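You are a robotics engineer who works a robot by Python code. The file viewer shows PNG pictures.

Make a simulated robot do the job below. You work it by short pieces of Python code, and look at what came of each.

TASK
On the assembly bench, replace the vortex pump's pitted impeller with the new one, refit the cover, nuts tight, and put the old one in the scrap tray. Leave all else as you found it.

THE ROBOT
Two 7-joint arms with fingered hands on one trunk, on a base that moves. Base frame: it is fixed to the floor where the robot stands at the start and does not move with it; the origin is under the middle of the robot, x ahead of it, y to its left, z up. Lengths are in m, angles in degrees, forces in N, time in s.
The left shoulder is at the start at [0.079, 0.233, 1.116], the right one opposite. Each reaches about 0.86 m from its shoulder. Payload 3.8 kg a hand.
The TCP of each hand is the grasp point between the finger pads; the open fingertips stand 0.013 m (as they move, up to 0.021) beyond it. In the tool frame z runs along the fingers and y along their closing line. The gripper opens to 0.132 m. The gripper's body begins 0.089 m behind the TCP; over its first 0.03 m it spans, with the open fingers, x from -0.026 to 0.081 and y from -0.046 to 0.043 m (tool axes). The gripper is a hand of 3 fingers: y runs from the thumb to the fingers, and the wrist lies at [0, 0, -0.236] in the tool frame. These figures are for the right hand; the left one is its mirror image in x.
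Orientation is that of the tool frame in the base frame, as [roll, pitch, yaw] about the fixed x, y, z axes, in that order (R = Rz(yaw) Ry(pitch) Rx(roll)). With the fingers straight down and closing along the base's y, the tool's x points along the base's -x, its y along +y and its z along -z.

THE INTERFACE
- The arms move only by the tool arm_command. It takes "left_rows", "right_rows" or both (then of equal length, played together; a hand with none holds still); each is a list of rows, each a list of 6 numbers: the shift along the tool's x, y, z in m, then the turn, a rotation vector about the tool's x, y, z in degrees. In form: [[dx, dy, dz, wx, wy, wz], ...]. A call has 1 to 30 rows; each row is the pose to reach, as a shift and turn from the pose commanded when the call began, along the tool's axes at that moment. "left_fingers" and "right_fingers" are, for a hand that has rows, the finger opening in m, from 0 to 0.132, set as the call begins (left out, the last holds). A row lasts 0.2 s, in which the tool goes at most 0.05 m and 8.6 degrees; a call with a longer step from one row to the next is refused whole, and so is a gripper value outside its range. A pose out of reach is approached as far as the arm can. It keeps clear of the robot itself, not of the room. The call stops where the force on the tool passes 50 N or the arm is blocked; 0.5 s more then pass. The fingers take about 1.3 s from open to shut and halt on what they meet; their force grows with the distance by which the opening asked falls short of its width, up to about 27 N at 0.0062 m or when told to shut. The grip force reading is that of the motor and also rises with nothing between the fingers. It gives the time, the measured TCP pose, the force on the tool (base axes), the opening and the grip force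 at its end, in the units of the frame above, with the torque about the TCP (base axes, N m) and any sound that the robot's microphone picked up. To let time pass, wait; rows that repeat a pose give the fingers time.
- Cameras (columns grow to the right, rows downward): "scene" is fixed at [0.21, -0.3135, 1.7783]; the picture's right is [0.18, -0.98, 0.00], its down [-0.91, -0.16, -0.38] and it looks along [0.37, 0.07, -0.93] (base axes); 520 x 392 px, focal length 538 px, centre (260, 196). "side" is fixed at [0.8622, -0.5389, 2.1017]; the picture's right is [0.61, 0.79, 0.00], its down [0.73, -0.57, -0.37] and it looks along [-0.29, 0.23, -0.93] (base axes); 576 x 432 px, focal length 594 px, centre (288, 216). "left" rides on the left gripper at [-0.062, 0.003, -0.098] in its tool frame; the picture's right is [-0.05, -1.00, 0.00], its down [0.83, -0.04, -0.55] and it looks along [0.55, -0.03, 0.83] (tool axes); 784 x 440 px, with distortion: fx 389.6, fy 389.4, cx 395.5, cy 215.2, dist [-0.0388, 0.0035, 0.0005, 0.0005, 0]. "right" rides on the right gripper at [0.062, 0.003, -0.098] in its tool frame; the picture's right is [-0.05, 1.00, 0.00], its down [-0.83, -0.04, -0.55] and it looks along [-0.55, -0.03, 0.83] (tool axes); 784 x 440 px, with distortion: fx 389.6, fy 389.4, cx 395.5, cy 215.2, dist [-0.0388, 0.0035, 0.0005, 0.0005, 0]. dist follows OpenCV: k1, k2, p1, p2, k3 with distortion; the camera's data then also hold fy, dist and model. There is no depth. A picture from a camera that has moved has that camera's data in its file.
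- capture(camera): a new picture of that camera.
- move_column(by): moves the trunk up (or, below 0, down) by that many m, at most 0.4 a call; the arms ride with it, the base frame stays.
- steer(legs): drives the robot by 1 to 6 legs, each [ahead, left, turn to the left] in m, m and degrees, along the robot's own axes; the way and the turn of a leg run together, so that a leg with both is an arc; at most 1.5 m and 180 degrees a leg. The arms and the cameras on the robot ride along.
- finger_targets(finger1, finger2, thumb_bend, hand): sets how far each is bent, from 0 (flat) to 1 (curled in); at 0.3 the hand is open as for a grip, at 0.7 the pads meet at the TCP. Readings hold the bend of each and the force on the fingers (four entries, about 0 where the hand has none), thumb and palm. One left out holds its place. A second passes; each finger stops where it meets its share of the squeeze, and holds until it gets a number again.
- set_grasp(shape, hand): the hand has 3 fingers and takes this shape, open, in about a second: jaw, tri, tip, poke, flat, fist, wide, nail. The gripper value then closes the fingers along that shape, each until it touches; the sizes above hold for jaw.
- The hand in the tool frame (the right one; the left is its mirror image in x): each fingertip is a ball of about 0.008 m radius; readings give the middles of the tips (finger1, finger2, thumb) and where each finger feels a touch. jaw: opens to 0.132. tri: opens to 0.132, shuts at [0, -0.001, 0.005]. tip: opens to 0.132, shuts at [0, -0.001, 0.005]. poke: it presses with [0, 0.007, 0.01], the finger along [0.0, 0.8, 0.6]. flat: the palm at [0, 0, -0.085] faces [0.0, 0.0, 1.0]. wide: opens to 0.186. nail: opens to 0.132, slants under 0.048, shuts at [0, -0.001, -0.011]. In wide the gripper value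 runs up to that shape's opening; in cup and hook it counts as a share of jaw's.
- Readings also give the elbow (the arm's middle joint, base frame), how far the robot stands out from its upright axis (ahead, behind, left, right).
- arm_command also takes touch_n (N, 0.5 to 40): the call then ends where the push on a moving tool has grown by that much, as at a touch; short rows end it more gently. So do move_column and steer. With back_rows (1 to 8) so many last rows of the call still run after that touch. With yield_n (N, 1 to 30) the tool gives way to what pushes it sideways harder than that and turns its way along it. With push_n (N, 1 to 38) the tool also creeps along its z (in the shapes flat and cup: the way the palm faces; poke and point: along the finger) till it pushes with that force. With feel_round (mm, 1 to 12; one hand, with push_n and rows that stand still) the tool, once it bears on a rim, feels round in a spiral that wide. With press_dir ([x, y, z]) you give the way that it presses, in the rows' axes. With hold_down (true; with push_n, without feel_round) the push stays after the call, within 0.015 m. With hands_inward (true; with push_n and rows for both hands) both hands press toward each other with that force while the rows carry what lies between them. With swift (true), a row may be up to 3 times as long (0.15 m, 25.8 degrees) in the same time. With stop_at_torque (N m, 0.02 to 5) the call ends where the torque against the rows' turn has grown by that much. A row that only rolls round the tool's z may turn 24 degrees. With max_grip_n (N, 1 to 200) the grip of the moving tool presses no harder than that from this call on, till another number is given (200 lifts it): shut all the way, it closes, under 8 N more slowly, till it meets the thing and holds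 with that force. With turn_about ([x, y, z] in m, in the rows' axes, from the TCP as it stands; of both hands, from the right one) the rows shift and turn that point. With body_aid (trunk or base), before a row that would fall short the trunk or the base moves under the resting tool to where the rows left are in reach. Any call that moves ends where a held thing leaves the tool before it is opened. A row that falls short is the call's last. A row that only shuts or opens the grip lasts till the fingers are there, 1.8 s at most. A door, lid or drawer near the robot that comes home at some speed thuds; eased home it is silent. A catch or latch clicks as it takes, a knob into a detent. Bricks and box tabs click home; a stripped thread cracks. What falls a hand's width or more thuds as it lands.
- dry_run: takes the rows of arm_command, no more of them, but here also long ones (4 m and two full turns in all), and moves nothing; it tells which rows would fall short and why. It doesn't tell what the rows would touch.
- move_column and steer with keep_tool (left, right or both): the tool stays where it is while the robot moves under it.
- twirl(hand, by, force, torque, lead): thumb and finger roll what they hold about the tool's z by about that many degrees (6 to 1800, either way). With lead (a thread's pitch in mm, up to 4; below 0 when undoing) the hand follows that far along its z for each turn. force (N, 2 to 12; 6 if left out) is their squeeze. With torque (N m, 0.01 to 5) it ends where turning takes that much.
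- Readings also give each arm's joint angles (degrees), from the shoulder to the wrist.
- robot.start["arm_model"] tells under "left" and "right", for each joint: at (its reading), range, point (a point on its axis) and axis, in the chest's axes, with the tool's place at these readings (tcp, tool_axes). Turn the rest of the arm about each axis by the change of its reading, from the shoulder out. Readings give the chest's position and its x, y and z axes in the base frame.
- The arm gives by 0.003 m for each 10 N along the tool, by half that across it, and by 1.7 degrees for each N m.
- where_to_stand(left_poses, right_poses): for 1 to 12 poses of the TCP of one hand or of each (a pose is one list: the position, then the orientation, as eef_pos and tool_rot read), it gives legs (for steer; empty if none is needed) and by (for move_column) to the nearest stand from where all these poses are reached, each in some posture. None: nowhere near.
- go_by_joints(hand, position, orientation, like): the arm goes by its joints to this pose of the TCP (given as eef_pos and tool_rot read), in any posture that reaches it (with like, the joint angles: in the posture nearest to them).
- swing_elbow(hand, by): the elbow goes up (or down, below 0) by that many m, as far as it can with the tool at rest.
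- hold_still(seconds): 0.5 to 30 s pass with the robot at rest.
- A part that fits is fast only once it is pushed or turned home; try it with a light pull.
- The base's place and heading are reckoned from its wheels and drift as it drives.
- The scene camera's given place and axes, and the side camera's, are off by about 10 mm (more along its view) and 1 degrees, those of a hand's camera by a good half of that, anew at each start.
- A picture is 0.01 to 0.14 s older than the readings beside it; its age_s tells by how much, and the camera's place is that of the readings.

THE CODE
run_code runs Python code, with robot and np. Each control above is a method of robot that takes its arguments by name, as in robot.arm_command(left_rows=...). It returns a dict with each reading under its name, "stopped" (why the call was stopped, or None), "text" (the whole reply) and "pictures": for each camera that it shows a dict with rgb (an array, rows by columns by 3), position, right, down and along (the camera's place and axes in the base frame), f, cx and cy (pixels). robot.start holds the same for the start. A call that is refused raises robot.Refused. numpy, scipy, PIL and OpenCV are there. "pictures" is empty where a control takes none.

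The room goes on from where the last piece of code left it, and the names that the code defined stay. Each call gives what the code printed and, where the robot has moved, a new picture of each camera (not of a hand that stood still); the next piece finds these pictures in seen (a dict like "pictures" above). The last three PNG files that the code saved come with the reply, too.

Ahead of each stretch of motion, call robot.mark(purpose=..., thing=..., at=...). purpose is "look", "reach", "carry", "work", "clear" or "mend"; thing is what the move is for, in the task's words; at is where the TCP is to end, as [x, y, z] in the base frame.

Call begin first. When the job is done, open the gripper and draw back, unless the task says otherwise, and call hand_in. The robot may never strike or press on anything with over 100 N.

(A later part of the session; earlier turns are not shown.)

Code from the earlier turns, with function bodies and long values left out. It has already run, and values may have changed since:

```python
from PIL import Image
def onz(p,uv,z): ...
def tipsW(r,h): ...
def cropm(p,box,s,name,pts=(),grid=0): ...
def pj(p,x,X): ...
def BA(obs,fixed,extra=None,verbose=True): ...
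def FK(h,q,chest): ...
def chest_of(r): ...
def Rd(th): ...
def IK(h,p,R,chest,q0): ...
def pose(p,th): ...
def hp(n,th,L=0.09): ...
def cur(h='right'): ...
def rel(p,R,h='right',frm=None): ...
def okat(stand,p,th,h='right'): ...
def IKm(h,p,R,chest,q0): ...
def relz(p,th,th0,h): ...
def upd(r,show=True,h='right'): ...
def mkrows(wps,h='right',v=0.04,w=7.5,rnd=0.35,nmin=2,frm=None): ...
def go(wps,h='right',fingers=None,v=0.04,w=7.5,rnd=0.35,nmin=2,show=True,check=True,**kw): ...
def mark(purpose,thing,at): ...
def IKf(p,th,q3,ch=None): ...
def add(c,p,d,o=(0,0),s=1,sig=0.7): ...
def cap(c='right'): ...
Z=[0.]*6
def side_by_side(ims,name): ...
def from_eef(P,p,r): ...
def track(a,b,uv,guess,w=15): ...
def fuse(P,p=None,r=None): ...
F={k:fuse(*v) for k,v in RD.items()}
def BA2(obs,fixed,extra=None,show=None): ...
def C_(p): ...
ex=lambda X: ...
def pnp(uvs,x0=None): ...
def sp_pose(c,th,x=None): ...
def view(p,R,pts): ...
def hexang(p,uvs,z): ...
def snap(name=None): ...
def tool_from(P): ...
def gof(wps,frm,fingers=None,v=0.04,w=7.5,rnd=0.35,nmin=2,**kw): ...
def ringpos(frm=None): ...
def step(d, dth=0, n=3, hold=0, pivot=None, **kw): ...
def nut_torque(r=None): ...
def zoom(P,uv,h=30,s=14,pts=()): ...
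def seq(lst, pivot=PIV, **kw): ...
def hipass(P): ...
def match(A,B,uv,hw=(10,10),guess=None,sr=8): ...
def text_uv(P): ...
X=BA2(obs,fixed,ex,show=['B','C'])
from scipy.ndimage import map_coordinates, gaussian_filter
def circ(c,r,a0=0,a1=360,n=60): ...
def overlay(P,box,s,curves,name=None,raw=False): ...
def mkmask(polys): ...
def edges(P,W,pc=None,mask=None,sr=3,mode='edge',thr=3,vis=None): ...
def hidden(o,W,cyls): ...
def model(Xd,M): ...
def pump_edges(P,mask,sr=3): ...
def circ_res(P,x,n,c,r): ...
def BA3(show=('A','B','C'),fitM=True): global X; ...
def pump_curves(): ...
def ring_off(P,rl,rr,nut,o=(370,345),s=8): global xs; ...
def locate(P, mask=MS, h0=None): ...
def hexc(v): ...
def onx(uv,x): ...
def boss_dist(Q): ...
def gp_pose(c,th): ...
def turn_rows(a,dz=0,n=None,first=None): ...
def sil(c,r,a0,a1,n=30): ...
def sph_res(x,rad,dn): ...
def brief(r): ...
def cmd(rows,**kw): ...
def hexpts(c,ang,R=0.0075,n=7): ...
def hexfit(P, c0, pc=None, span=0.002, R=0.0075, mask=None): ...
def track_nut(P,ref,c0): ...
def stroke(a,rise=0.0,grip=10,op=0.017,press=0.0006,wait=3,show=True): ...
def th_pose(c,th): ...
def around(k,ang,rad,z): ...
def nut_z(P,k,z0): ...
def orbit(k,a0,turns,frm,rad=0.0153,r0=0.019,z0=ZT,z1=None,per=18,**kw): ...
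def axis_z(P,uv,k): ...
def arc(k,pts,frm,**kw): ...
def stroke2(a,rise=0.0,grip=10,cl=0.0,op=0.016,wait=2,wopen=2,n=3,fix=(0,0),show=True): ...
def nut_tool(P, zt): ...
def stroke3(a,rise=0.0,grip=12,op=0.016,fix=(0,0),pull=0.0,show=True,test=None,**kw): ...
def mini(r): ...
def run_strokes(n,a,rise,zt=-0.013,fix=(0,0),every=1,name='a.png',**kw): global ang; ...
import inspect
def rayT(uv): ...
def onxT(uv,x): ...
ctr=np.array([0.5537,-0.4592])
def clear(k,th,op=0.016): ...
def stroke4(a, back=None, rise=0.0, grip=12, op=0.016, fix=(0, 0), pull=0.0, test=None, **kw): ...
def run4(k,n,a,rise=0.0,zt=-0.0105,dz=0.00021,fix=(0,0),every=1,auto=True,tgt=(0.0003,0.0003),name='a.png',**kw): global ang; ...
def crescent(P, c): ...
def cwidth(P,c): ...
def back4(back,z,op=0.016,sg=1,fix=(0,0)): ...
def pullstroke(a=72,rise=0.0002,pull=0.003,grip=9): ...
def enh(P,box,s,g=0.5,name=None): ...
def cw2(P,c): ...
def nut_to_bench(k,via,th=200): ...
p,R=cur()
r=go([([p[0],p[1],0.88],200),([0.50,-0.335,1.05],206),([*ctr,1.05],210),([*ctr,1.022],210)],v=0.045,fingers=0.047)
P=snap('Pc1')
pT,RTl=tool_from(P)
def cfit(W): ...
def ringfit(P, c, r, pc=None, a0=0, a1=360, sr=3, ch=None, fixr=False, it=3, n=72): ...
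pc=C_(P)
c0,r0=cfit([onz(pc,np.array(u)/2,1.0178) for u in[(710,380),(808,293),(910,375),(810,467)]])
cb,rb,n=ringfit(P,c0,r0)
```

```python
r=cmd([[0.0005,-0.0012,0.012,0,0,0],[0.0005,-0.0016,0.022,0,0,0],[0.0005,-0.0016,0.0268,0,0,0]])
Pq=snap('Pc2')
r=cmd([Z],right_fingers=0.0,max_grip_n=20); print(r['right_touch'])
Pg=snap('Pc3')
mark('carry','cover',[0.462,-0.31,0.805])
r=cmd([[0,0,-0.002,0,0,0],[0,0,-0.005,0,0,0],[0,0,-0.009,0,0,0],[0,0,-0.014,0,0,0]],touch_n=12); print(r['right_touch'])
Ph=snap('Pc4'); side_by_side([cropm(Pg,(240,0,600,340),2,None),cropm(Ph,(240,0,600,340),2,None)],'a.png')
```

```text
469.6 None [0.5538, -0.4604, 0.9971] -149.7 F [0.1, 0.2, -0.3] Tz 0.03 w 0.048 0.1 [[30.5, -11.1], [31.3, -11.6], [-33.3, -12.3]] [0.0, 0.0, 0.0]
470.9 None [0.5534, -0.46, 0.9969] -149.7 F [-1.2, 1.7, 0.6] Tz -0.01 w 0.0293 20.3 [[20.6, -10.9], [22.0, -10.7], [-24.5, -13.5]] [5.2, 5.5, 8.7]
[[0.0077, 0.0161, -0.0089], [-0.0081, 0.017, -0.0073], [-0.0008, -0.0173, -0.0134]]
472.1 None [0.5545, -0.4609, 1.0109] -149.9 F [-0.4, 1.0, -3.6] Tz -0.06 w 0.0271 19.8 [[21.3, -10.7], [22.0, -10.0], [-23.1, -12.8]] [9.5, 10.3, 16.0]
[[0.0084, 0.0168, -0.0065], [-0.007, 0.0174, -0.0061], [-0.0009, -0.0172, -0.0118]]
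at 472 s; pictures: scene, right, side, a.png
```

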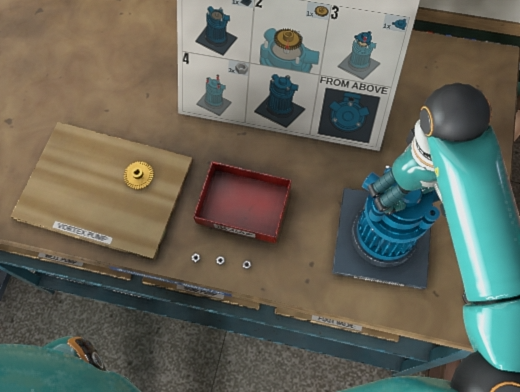

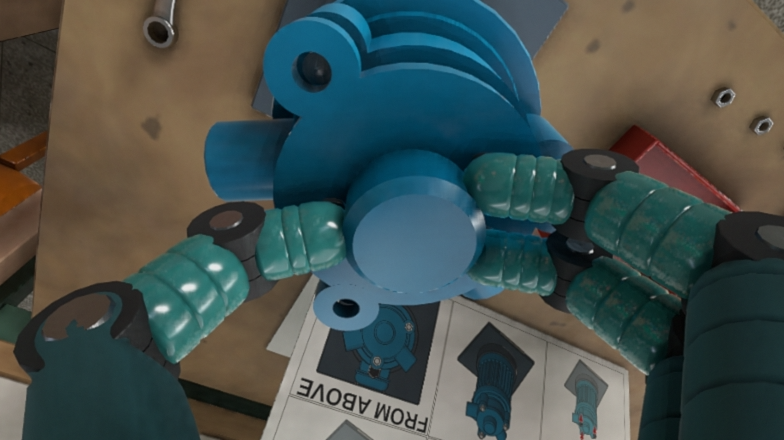

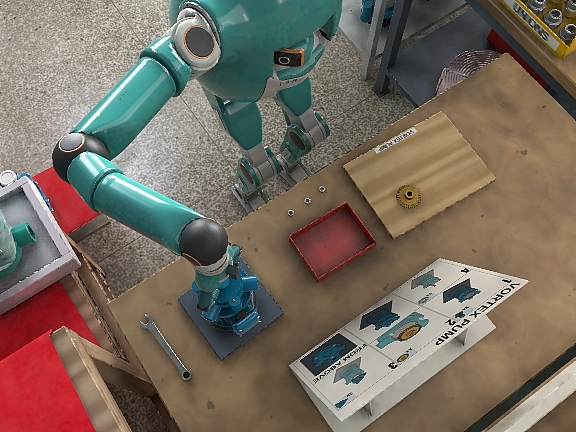

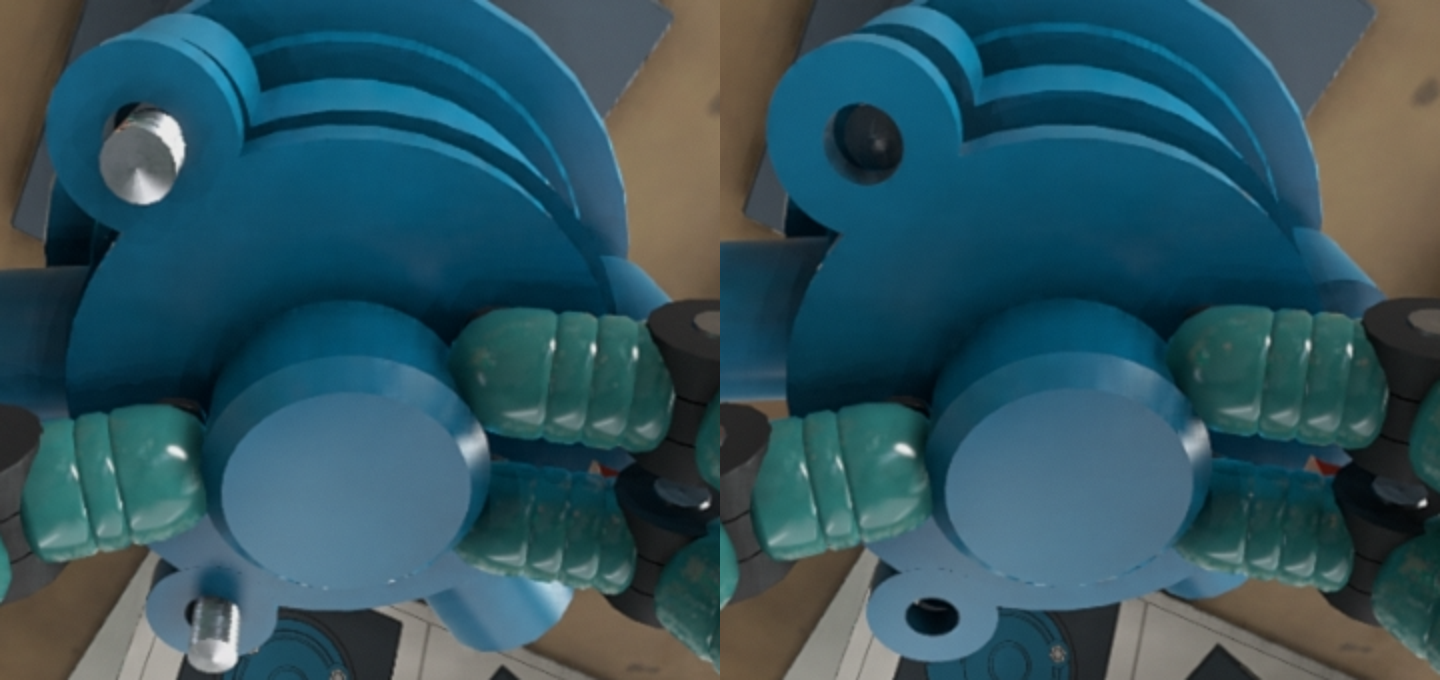

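```python
CP=np.array([0.462,-0.310]); p,R=cur()
r=go([([p[0],p[1],1.07],210),([0.475,-0.325,1.06],210),([*CP,0.96],210),([*CP,0.822],210)],v=0.032,rnd=0.3)
Pj=snap('Pc5')
if not r['stopped']:
    r=cmd([[0,0,0.005*i,0,0,0] for i in range(1,6)],touch_n=3.0); print(r['right_touch'])
Ph=snap('Pc6'); side_by_side([cropm(Pj,(240,0,600,340),2,None),cropm(Ph,(240,0,600,340),2,None)],'a.png')
```

```text
t 475.7 stop None | eef_pos=[0.4632, -0.3099, 0.8203] tool_rot=[179.9, 0.0, -149.8] wrist_force=[0.2, 0.1, -3.1] ft_torque=[-0.01, 0.03, -0.04] grip_width=0.0265 grasp_force=20.0
    right joints allow a turn about the tool's z of: [50.0, -290.0]
477.3 stopped in row 5 (right hand): the force on the tool changed by as much as was asked; the commanded pose now lies on the row's line, as far along as the tool got [0.4628, -0.309, 0.8069] -149.8 F [-0.5, -0.4, -3.2] Tz 0.01 w 0.0266 19.9 [[19.5, -11.2], [20.2, -11.4], [-24.1, -13.0]] [9.7, 10.5, 17.6]
[[0.0073, 0.0156, -0.0057], [-0.0067, 0.0156, -0.0059], [-0.0011, -0.018, -0.0121]]
at 477 s; pictures: scene, right, side, a.png
```

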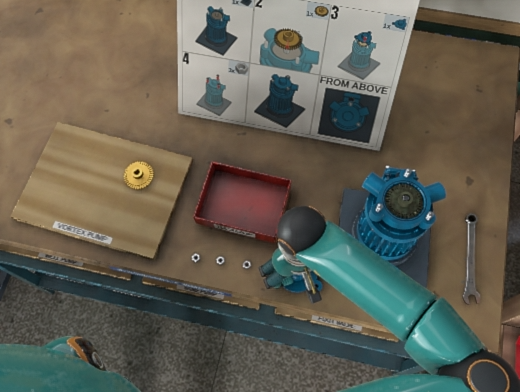

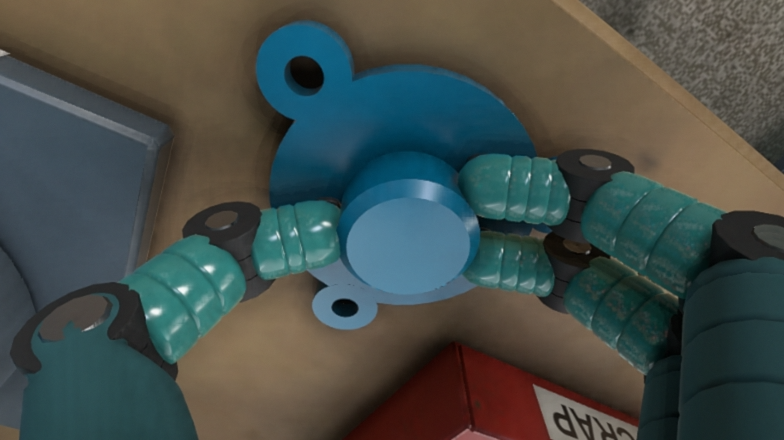

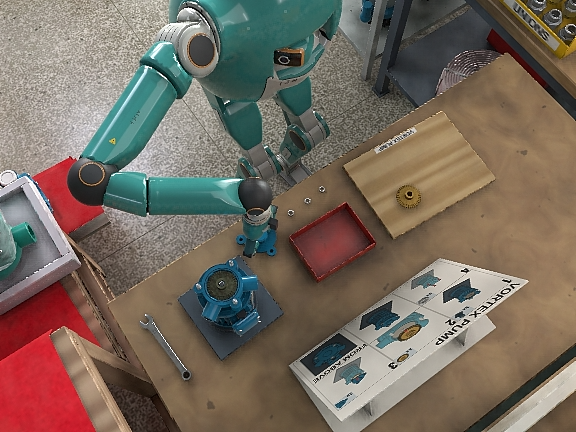

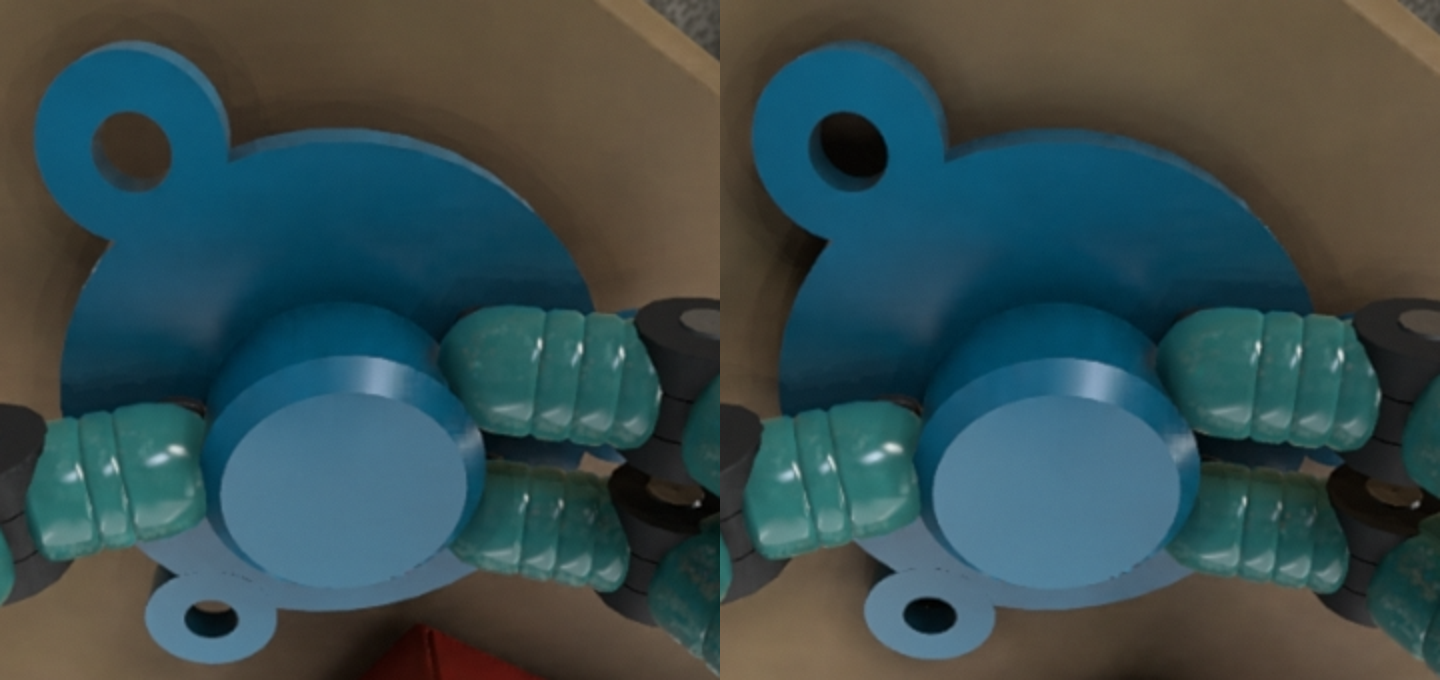

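```python
r=cmd([[0,0,0.0012,0,0,0],[0,0,0.0012,0,0,0]],right_fingers=0.047)
Pk=snap('Pc7'); COV=dict(p=tool_from(Pk)[0],R=tool_from(Pk)[1],cur=cur())
def avg(cam,n=4):
    Ps=[cap(cam) for i in range(n)]; Q=dict(Ps[0]); Q['rgb']=np.uint8(np.mean([p['rgb'] for p in Ps],0)+.5); return Q
S1=avg('scene'); S2=avg('side'); F['S1']=S1;F['S2']=S2
side_by_side([enh(S1,(365,160,445,240),9,0.7),enh(S2,(182,245,262,325),9,0.7)],'a.png')
side_by_side([cropm(S1,(113,150,163,200),14,None),cropm(S2,(384,171,434,221),14,None)],'b.png')
cropm(S1,(175,0,420,155),6,'c.png')
```

```text
478.1 None [0.4609, -0.31, 0.8041] -149.8 F [-0.5, 0.4, -1.0] Tz -0.01 w 0.0326 0.0 [[23.1, -10.4], [25.8, -11.9], [-29.6, -11.7]] [0.1, 0.1, 0.1]
at 478 s; pictures: scene, right, side, a.png, b.png, c.png
```

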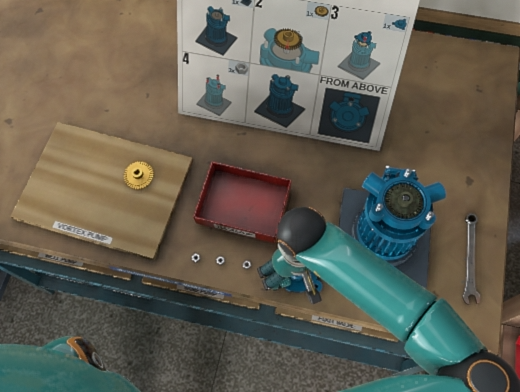

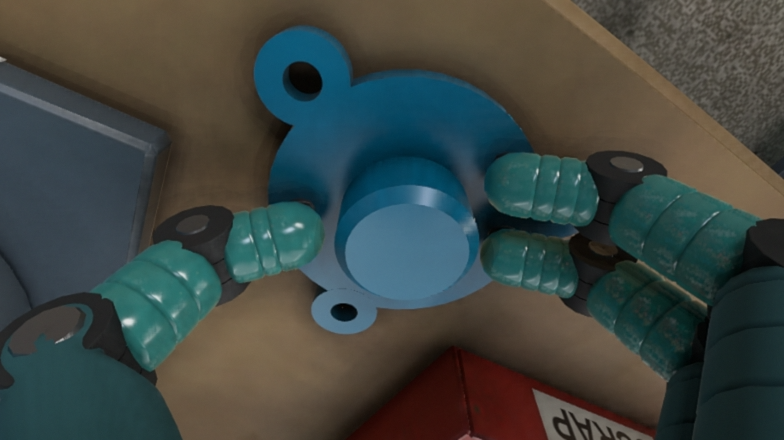

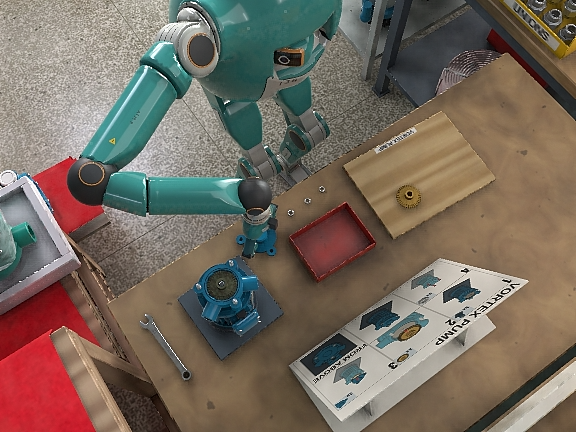

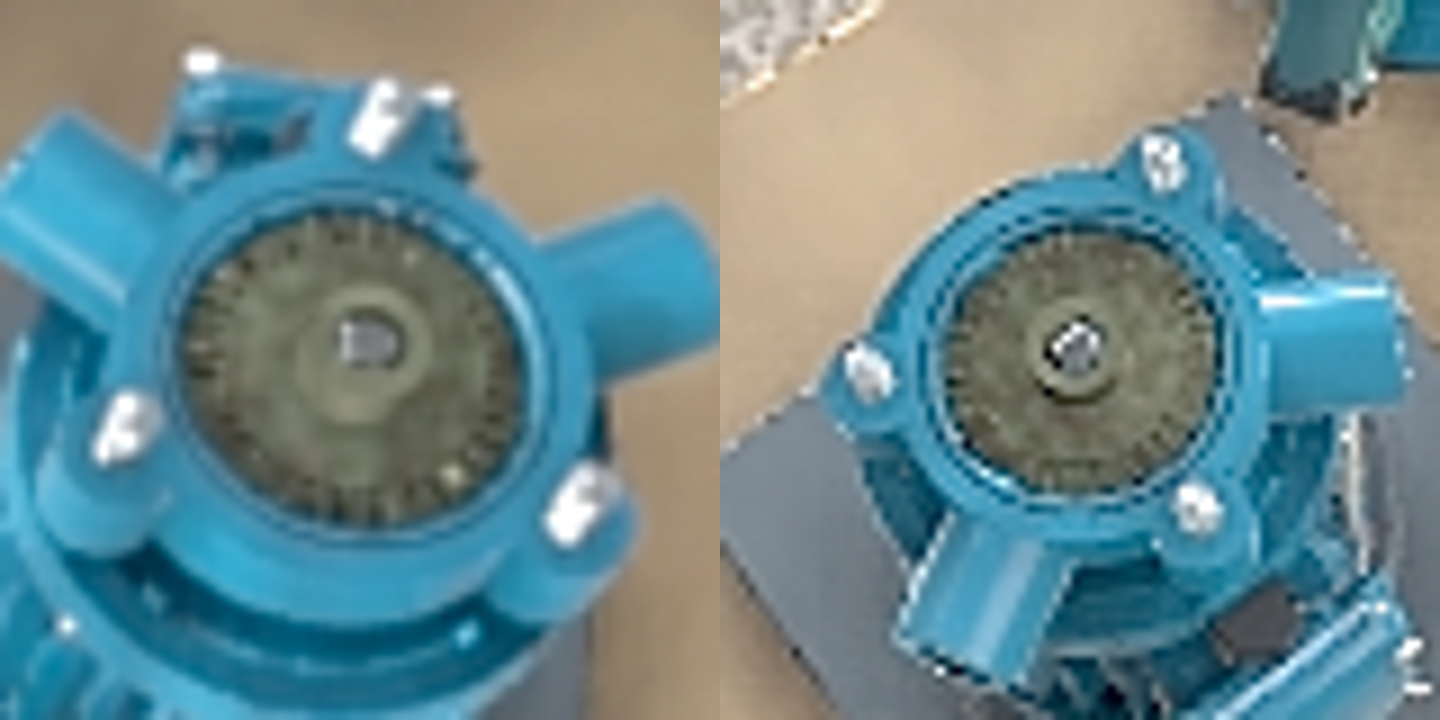

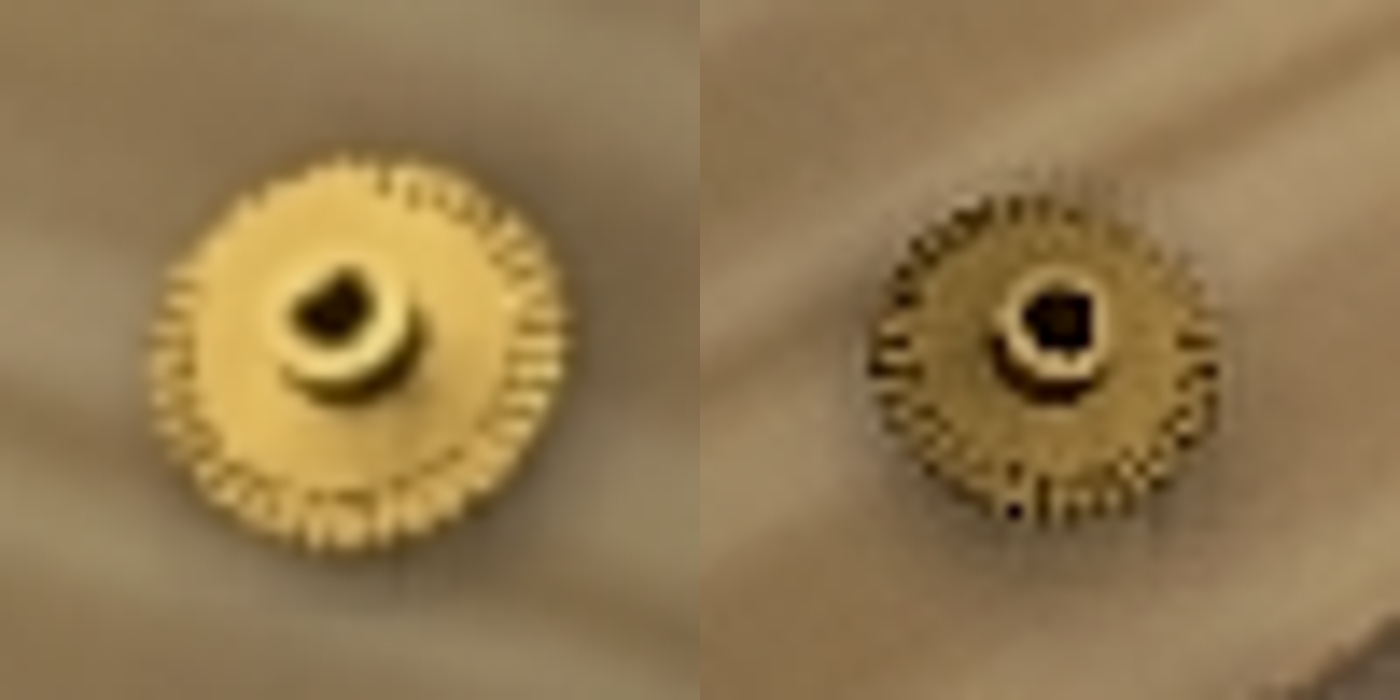

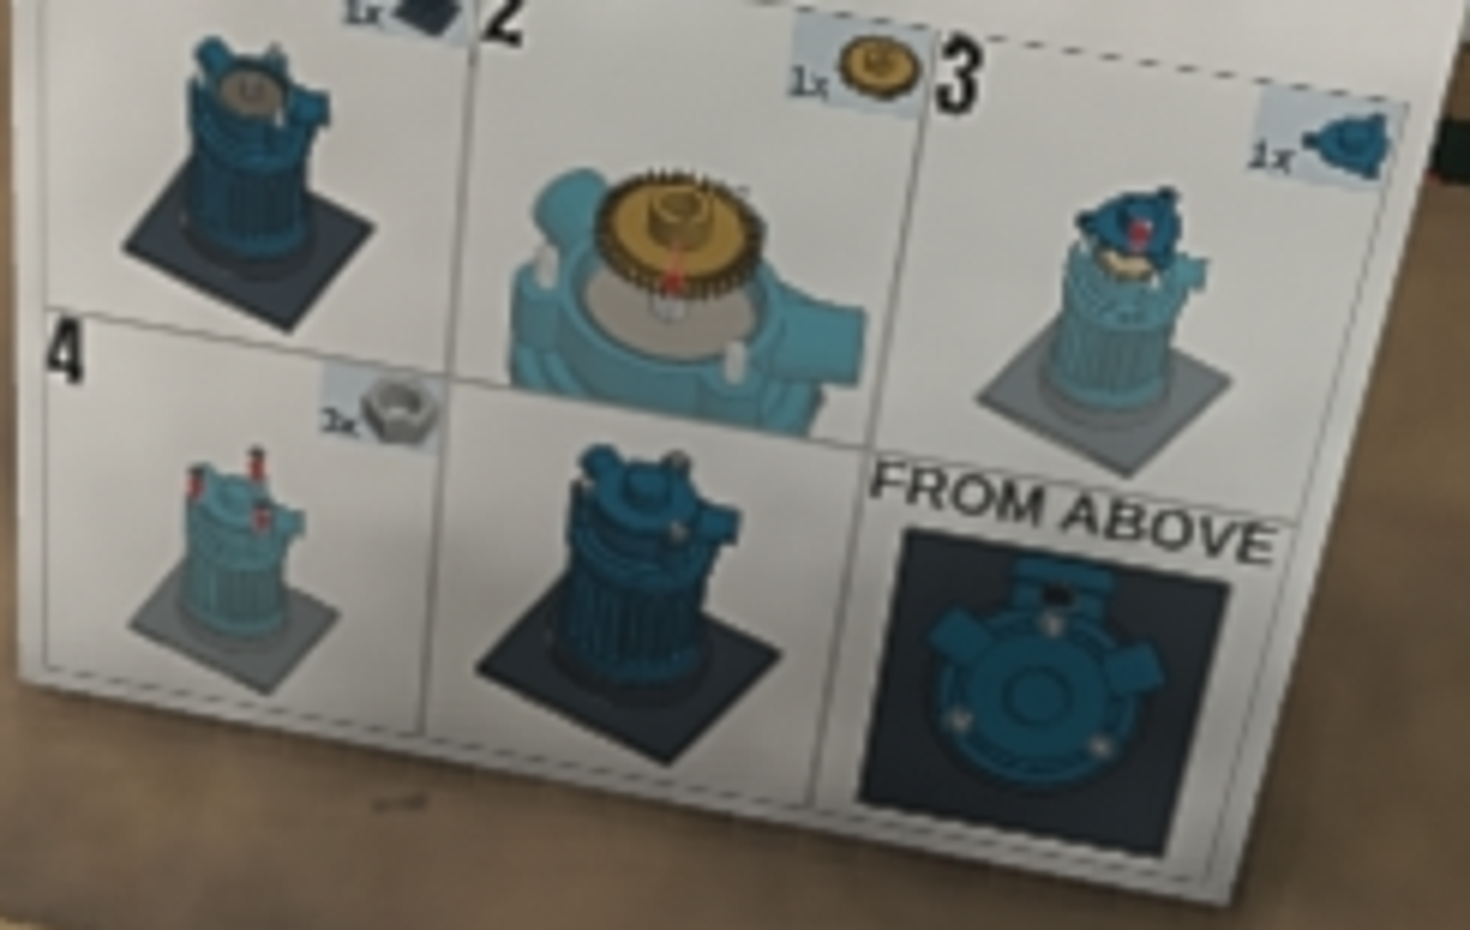

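```python
mark('reach','pitted impeller',[*ctr,0.99])
p,R=cur()
r=go([([p[0],p[1],0.93],210),([0.485,-0.345,1.055],210),([*ctr,1.05],210),([*ctr,1.02],210)],v=0.045)
P=snap('Pi1'); pT,RTl=tool_from(P); print(pT); enh(P,(260,10,560,300),4,0.75,'a.png')
```

```text
t 480.9 stop None | eef_pos=[0.5523, -0.4601, 1.0213] tool_rot=[180.0, 0.2, -150.4] wrist_force=[-0.3, 0.1, -0.7] ft_torque=[-0.04, -0.04, 0.0] grip_width=0.0484 grasp_force=0.1
    right joints allow a turn about the tool's z of: [90.0, -250.0]
[ 0.5522 -0.4603  1.0216]
at 481 s; pictures: scene, right, side, a.png
```

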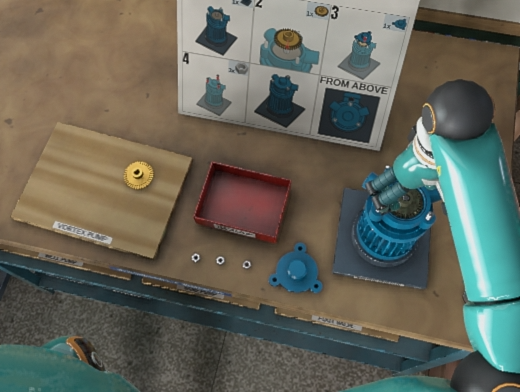

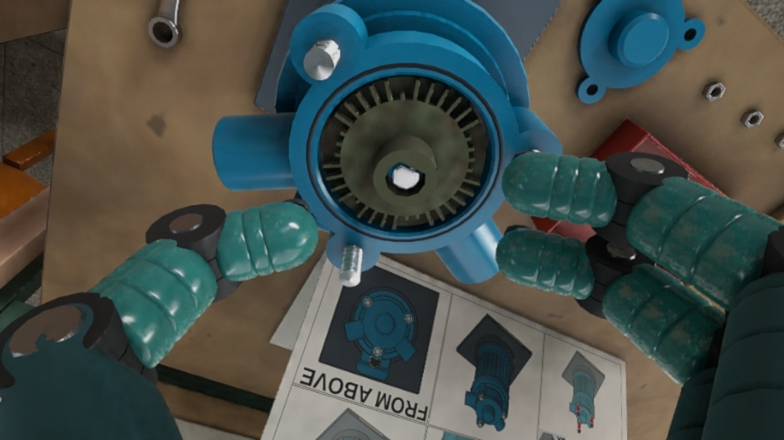

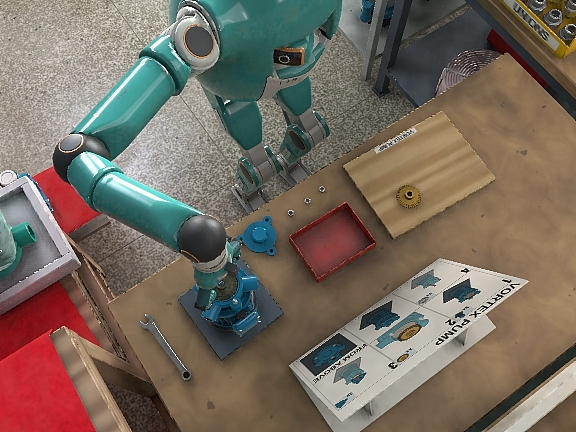

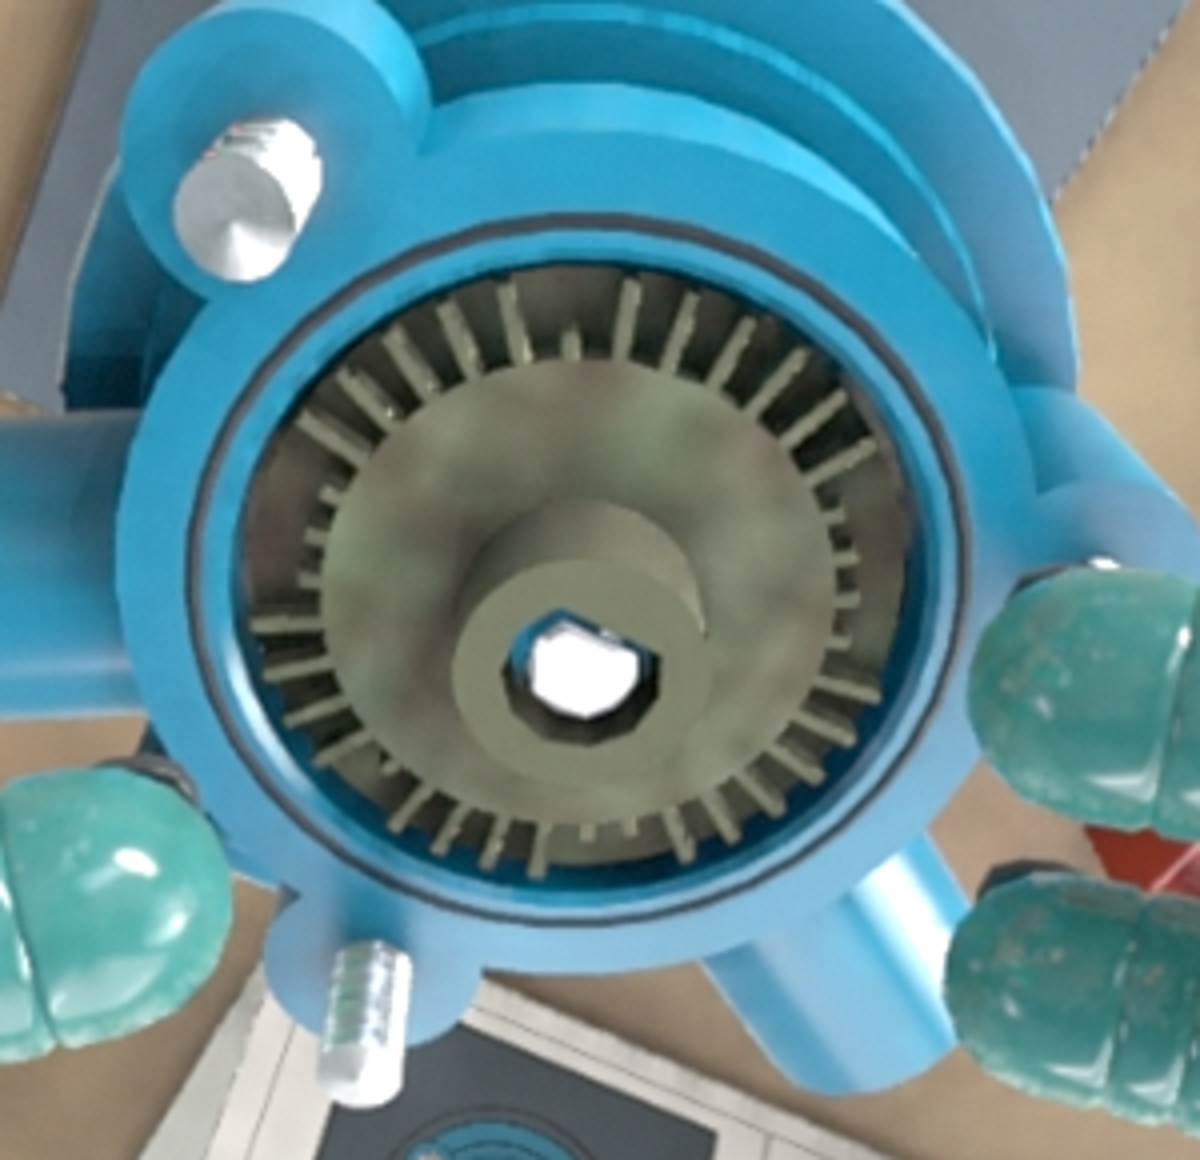

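```python
pc=C_(P); U=lambda u:np.array([260,10])+np.array(u)/4
oring=[(190,575),(250,368),(400,255),(600,218),(780,272),(920,410),(965,580),(915,755),(780,875),(585,920),(400,885),(250,760)]
rim=[(116,570),(150,400),(195,320),(450,145),(610,128),(800,175),(920,265),(1030,450),(920,830),(700,960),(580,975),(140,705)]
disc=[(322,600),(360,470),(480,375),(600,358),(745,410),(825,510),(835,620),(780,750),(660,818),(560,822),(440,790),(345,695)]
hub=[(453,672),(490,592),(582,558),(672,592),(711,672),(672,750),(582,781),(490,748)]
for z in(0.992,0.993,0.994): print(z,cfit([onz(pc,U(u),z) for u in rim]),cfit([onz(pc,U(u),z) for u in oring]))
ax=cfit([onz(pc,U(u),0.993) for u in oring])[0]
def zfit(uvs,ax,pc=pc):
    zs=np.arange(0.980,1.015,0.0001); e=[np.linalg.norm((cfit([onz(pc,u,z) for u in uvs])[0]-ax)[:2]) for z in zs]; z=zs[np.argmin(e)]; return cfit([onz(pc,u,z) for u in uvs]),min(e)
print('disc',zfit([U(u) for u in disc],ax)); (ch,rh),e=zfit([U(u) for u in hub],ax); print('hub',ch,rh,e,RTl.T@(ch-pT))
cropm(P,(378,150,434,206),18,'a.png'); enh(P,(378,150,434,206),18,0.6,'b.png')
```

```text
0.992 (array([ 0.5539, -0.4596,  0.992 ]), np.float64(0.04067370223563882)) (array([ 0.5537, -0.4596,  0.992 ]), np.float64(0.034178645639035686))
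0.993 (array([ 0.5534, -0.4598,  0.993 ]), np.float64(0.04034615516176659)) (array([ 0.5533, -0.4599,  0.993 ]), np.float64(0.03390340353534807))
0.994 (array([ 0.553 , -0.4601,  0.994 ]), np.float64(0.04001860808789441)) (array([ 0.5528, -0.4601,  0.994 ]), np.float64(0.03362816143166714))
disc ((array([ 0.5531, -0.4596,  0.9922]), np.float64(0.02282034063355968)), np.float64(0.00032534965800762165))
hub [ 0.5533 -0.4598  1.0034] 0.010475869027049745 4.224630618887262e-05 [-0.0011 -0.0001  0.0182]
at 481 s; pictures: a.png, b.png
```

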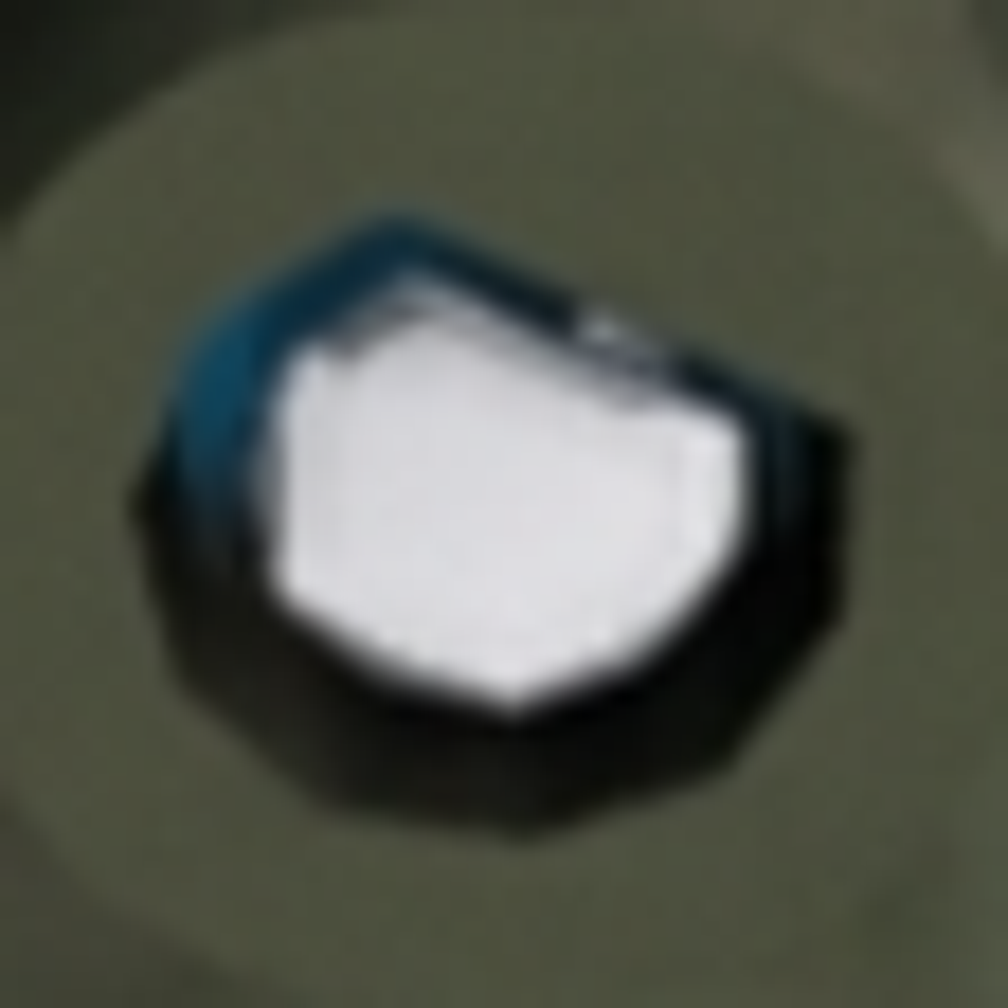

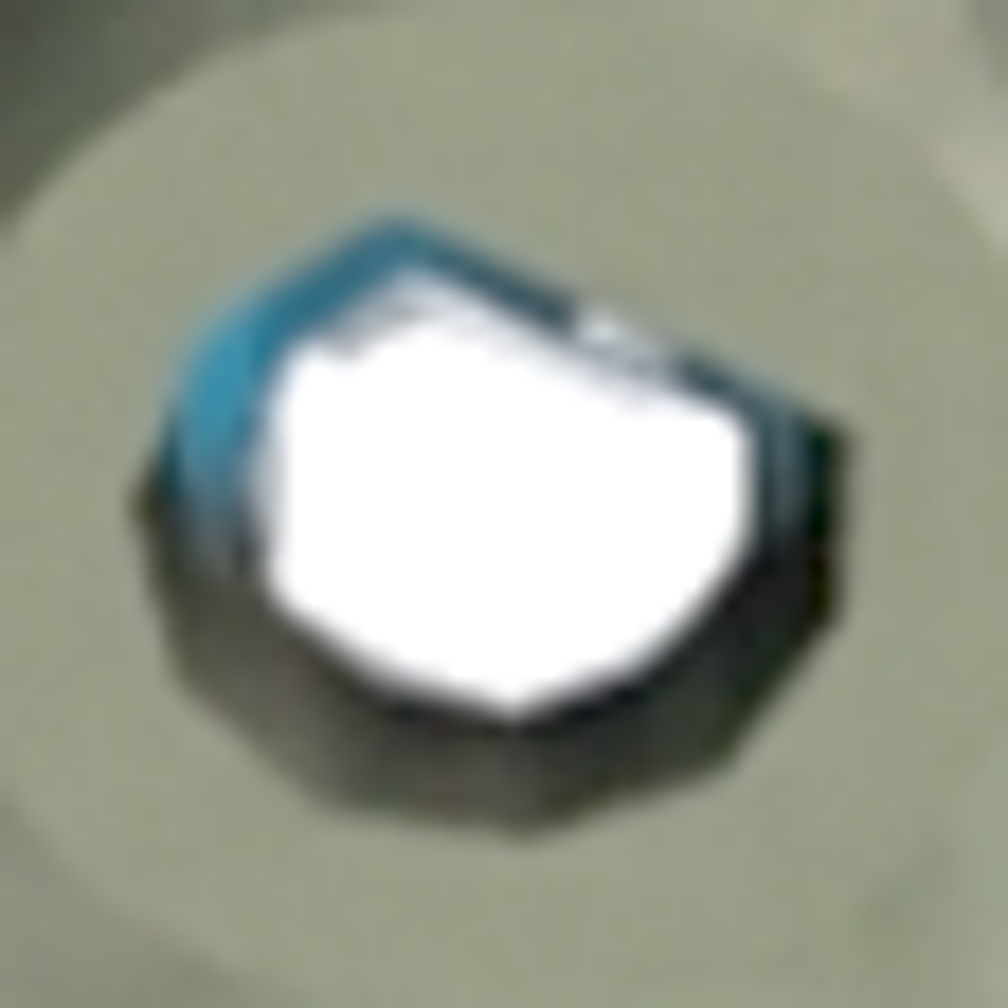

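```python
V=lambda u:np.array([378,150])+np.array(u)/18
a,b=[onz(pc,V(u),1.0034) for u in[(400,210),(852,428)]]; d=b-a; FLAT=(np.degrees(np.arctan2(d[1],d[0]))+90)%360; print('flat normal',FLAT,np.linalg.norm(d),(a+b)/2-ch)
print(cfit([onz(pc,V(u),1.0034) for u in[(400,210),(852,428),(842,615),(735,775),(530,842),(320,805),(180,690),(130,500)]]))
dz=0.0182+0.0112+0.0035-0.0008
r=cmd([[-0.0008,-0.0012,0.012,0,0,0],[-0.0011,-0.002,0.025,0,0,0],[-0.0011,-0.002,dz-0.002,0,0,0],[-0.0011,-0.002,dz,0,0,0]],right_fingers=0.030)
Pq=snap('Pi2')
r=cmd([Z],right_fingers=0.0,max_grip_n=15); print(r['right_touch'])
Pg=snap('Pi3')
mark('work','pitted impeller',[*ctr,1.015])
r=cmd([[0,0,-0.002,0,0,0],[0,0,-0.005,0,0,0],[0,0,-0.009,0,0,0]],touch_n=10); print(r['right_touch'])
Ph=snap('Pi4'); side_by_side([enh(Pg,(280,60,560,340),2.6,0.7),enh(Ph,(280,60,560,340),2.6,0.7)],'a.png')
```

```text
flat normal 178.7457489331197 0.009322976436531825 [-0.0046  0.0003  0.    ]
(array([ 0.5535, -0.4596,  1.0034]), np.float64(0.006727787052182962))
482.1 None [0.5567, -0.4599, 0.9869] -150.2 F [-1.2, 0.1, 0.1] Tz 0.03 w 0.0267 0.1 [[16.7, -14.3], [15.9, -13.7], [-17.0, -15.4]] [1.4, 0.0, 0.1]
483.0 None [0.5565, -0.46, 0.9873] -150.2 F [-0.5, 0.0, 0.5] Tz 0.03 w 0.0177 13.1 [[20.8, -11.3], [12.7, -11.4], [-18.4, -11.9]] [1.5, 0.7, 0.1]
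[[0.0047, 0.0455, -0.0174], [-0.0067, 0.0096, -0.0093], None]
484.1 None [0.5563, -0.4602, 0.9971] -150.3 F [-0.6, -0.1, -1.5] Tz 0.02 w 0.0128 10.6 [[17.2, -10.9], [11.6, -10.3], [-13.3, -12.7]] [4.8, 5.3, 7.2]
[[0.0073, 0.0118, -0.0082], [-0.0074, 0.007, -0.0072], [0.001, -0.0086, -0.0102]]
at 484 s; pictures: scene, right, side, a.png
```

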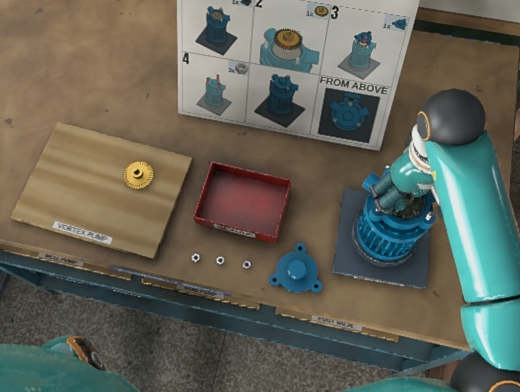

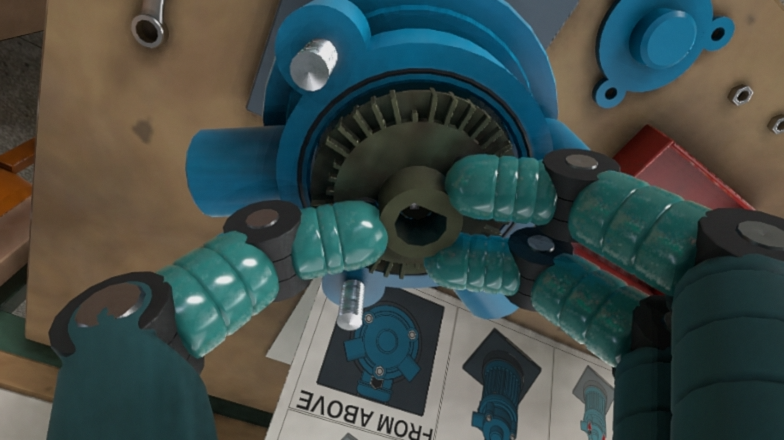

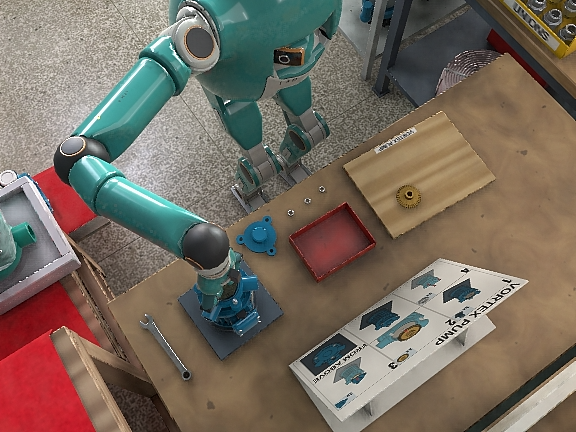

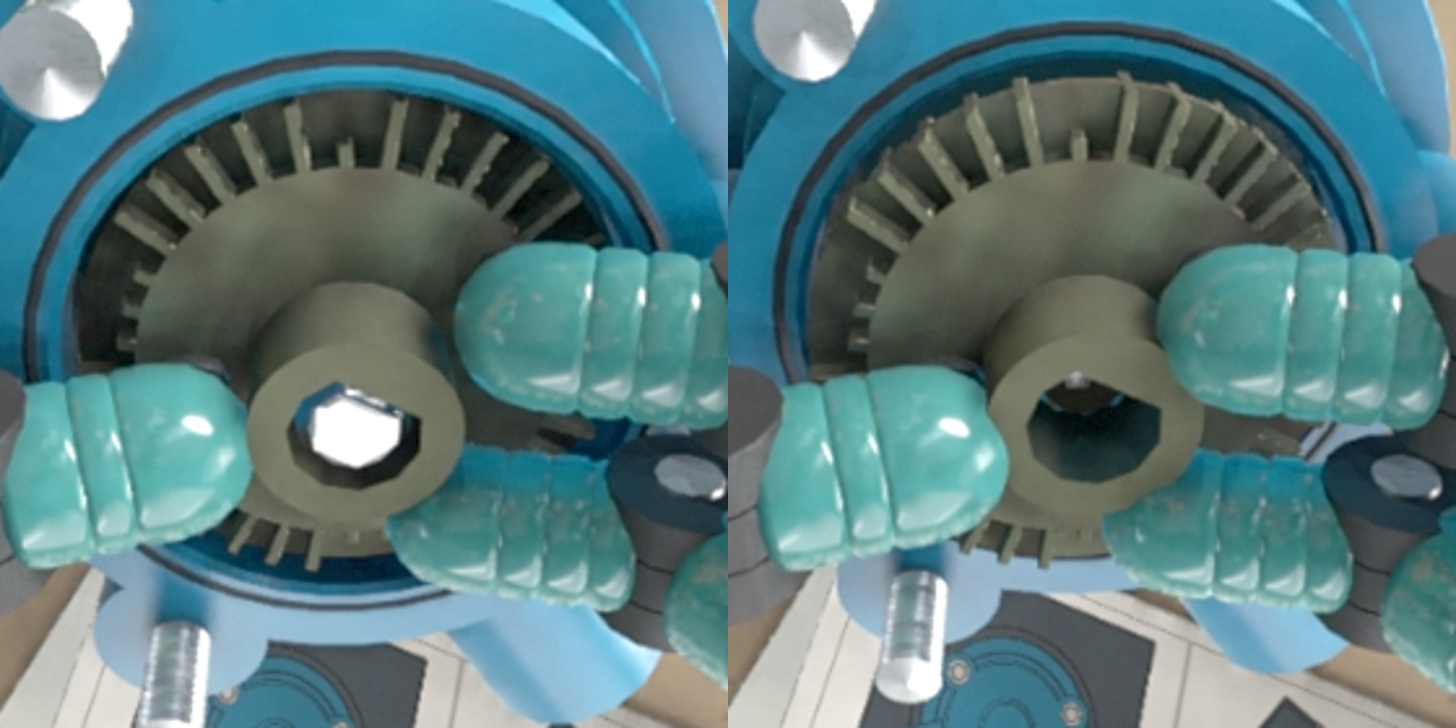

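```python
TR=np.array([0.579,-0.189]); mark('carry','pitted impeller',[*TR,0.808]); p,R=cur()
rows=[[0,0,-0.006,0,0,0],[0,0,-0.016,0,0,0]]; p0=p+[0,0,0.016]
rest=mkrows([([p[0],p[1],1.06],210),([0.57,-0.31,1.04],197),([*TR,0.92],185),([*TR,0.825],185)],v=0.036,frm=(p0,R))
rows+=[[a[0],a[1],a[2]-0.016]+a[3:] for a in rest]
t=robot.dry_run(right_rows=rows)['text'].split('\n')[0]; assert 'every row' in t,t
r=cmd(rows); print(r['right_touch'])
Pj=snap('Pi5'); Image.fromarray(Pj['rgb']).save('a.png')
```

```text
487.7 None [0.5776, -0.191, 0.825] -174.9 F [0.6, -0.2, -1.6] Tz 0.0 w 0.011 15.3 [[17.2, -10.9], [10.9, -10.6], [-14.1, -11.6]] [8.1, 8.5, 12.1]
[[0.0067, 0.0126, -0.0057], [-0.0071, 0.0061, -0.0057], [0.0021, -0.0078, -0.0088]]
at 488 s; pictures: scene, right, side, a.png
```

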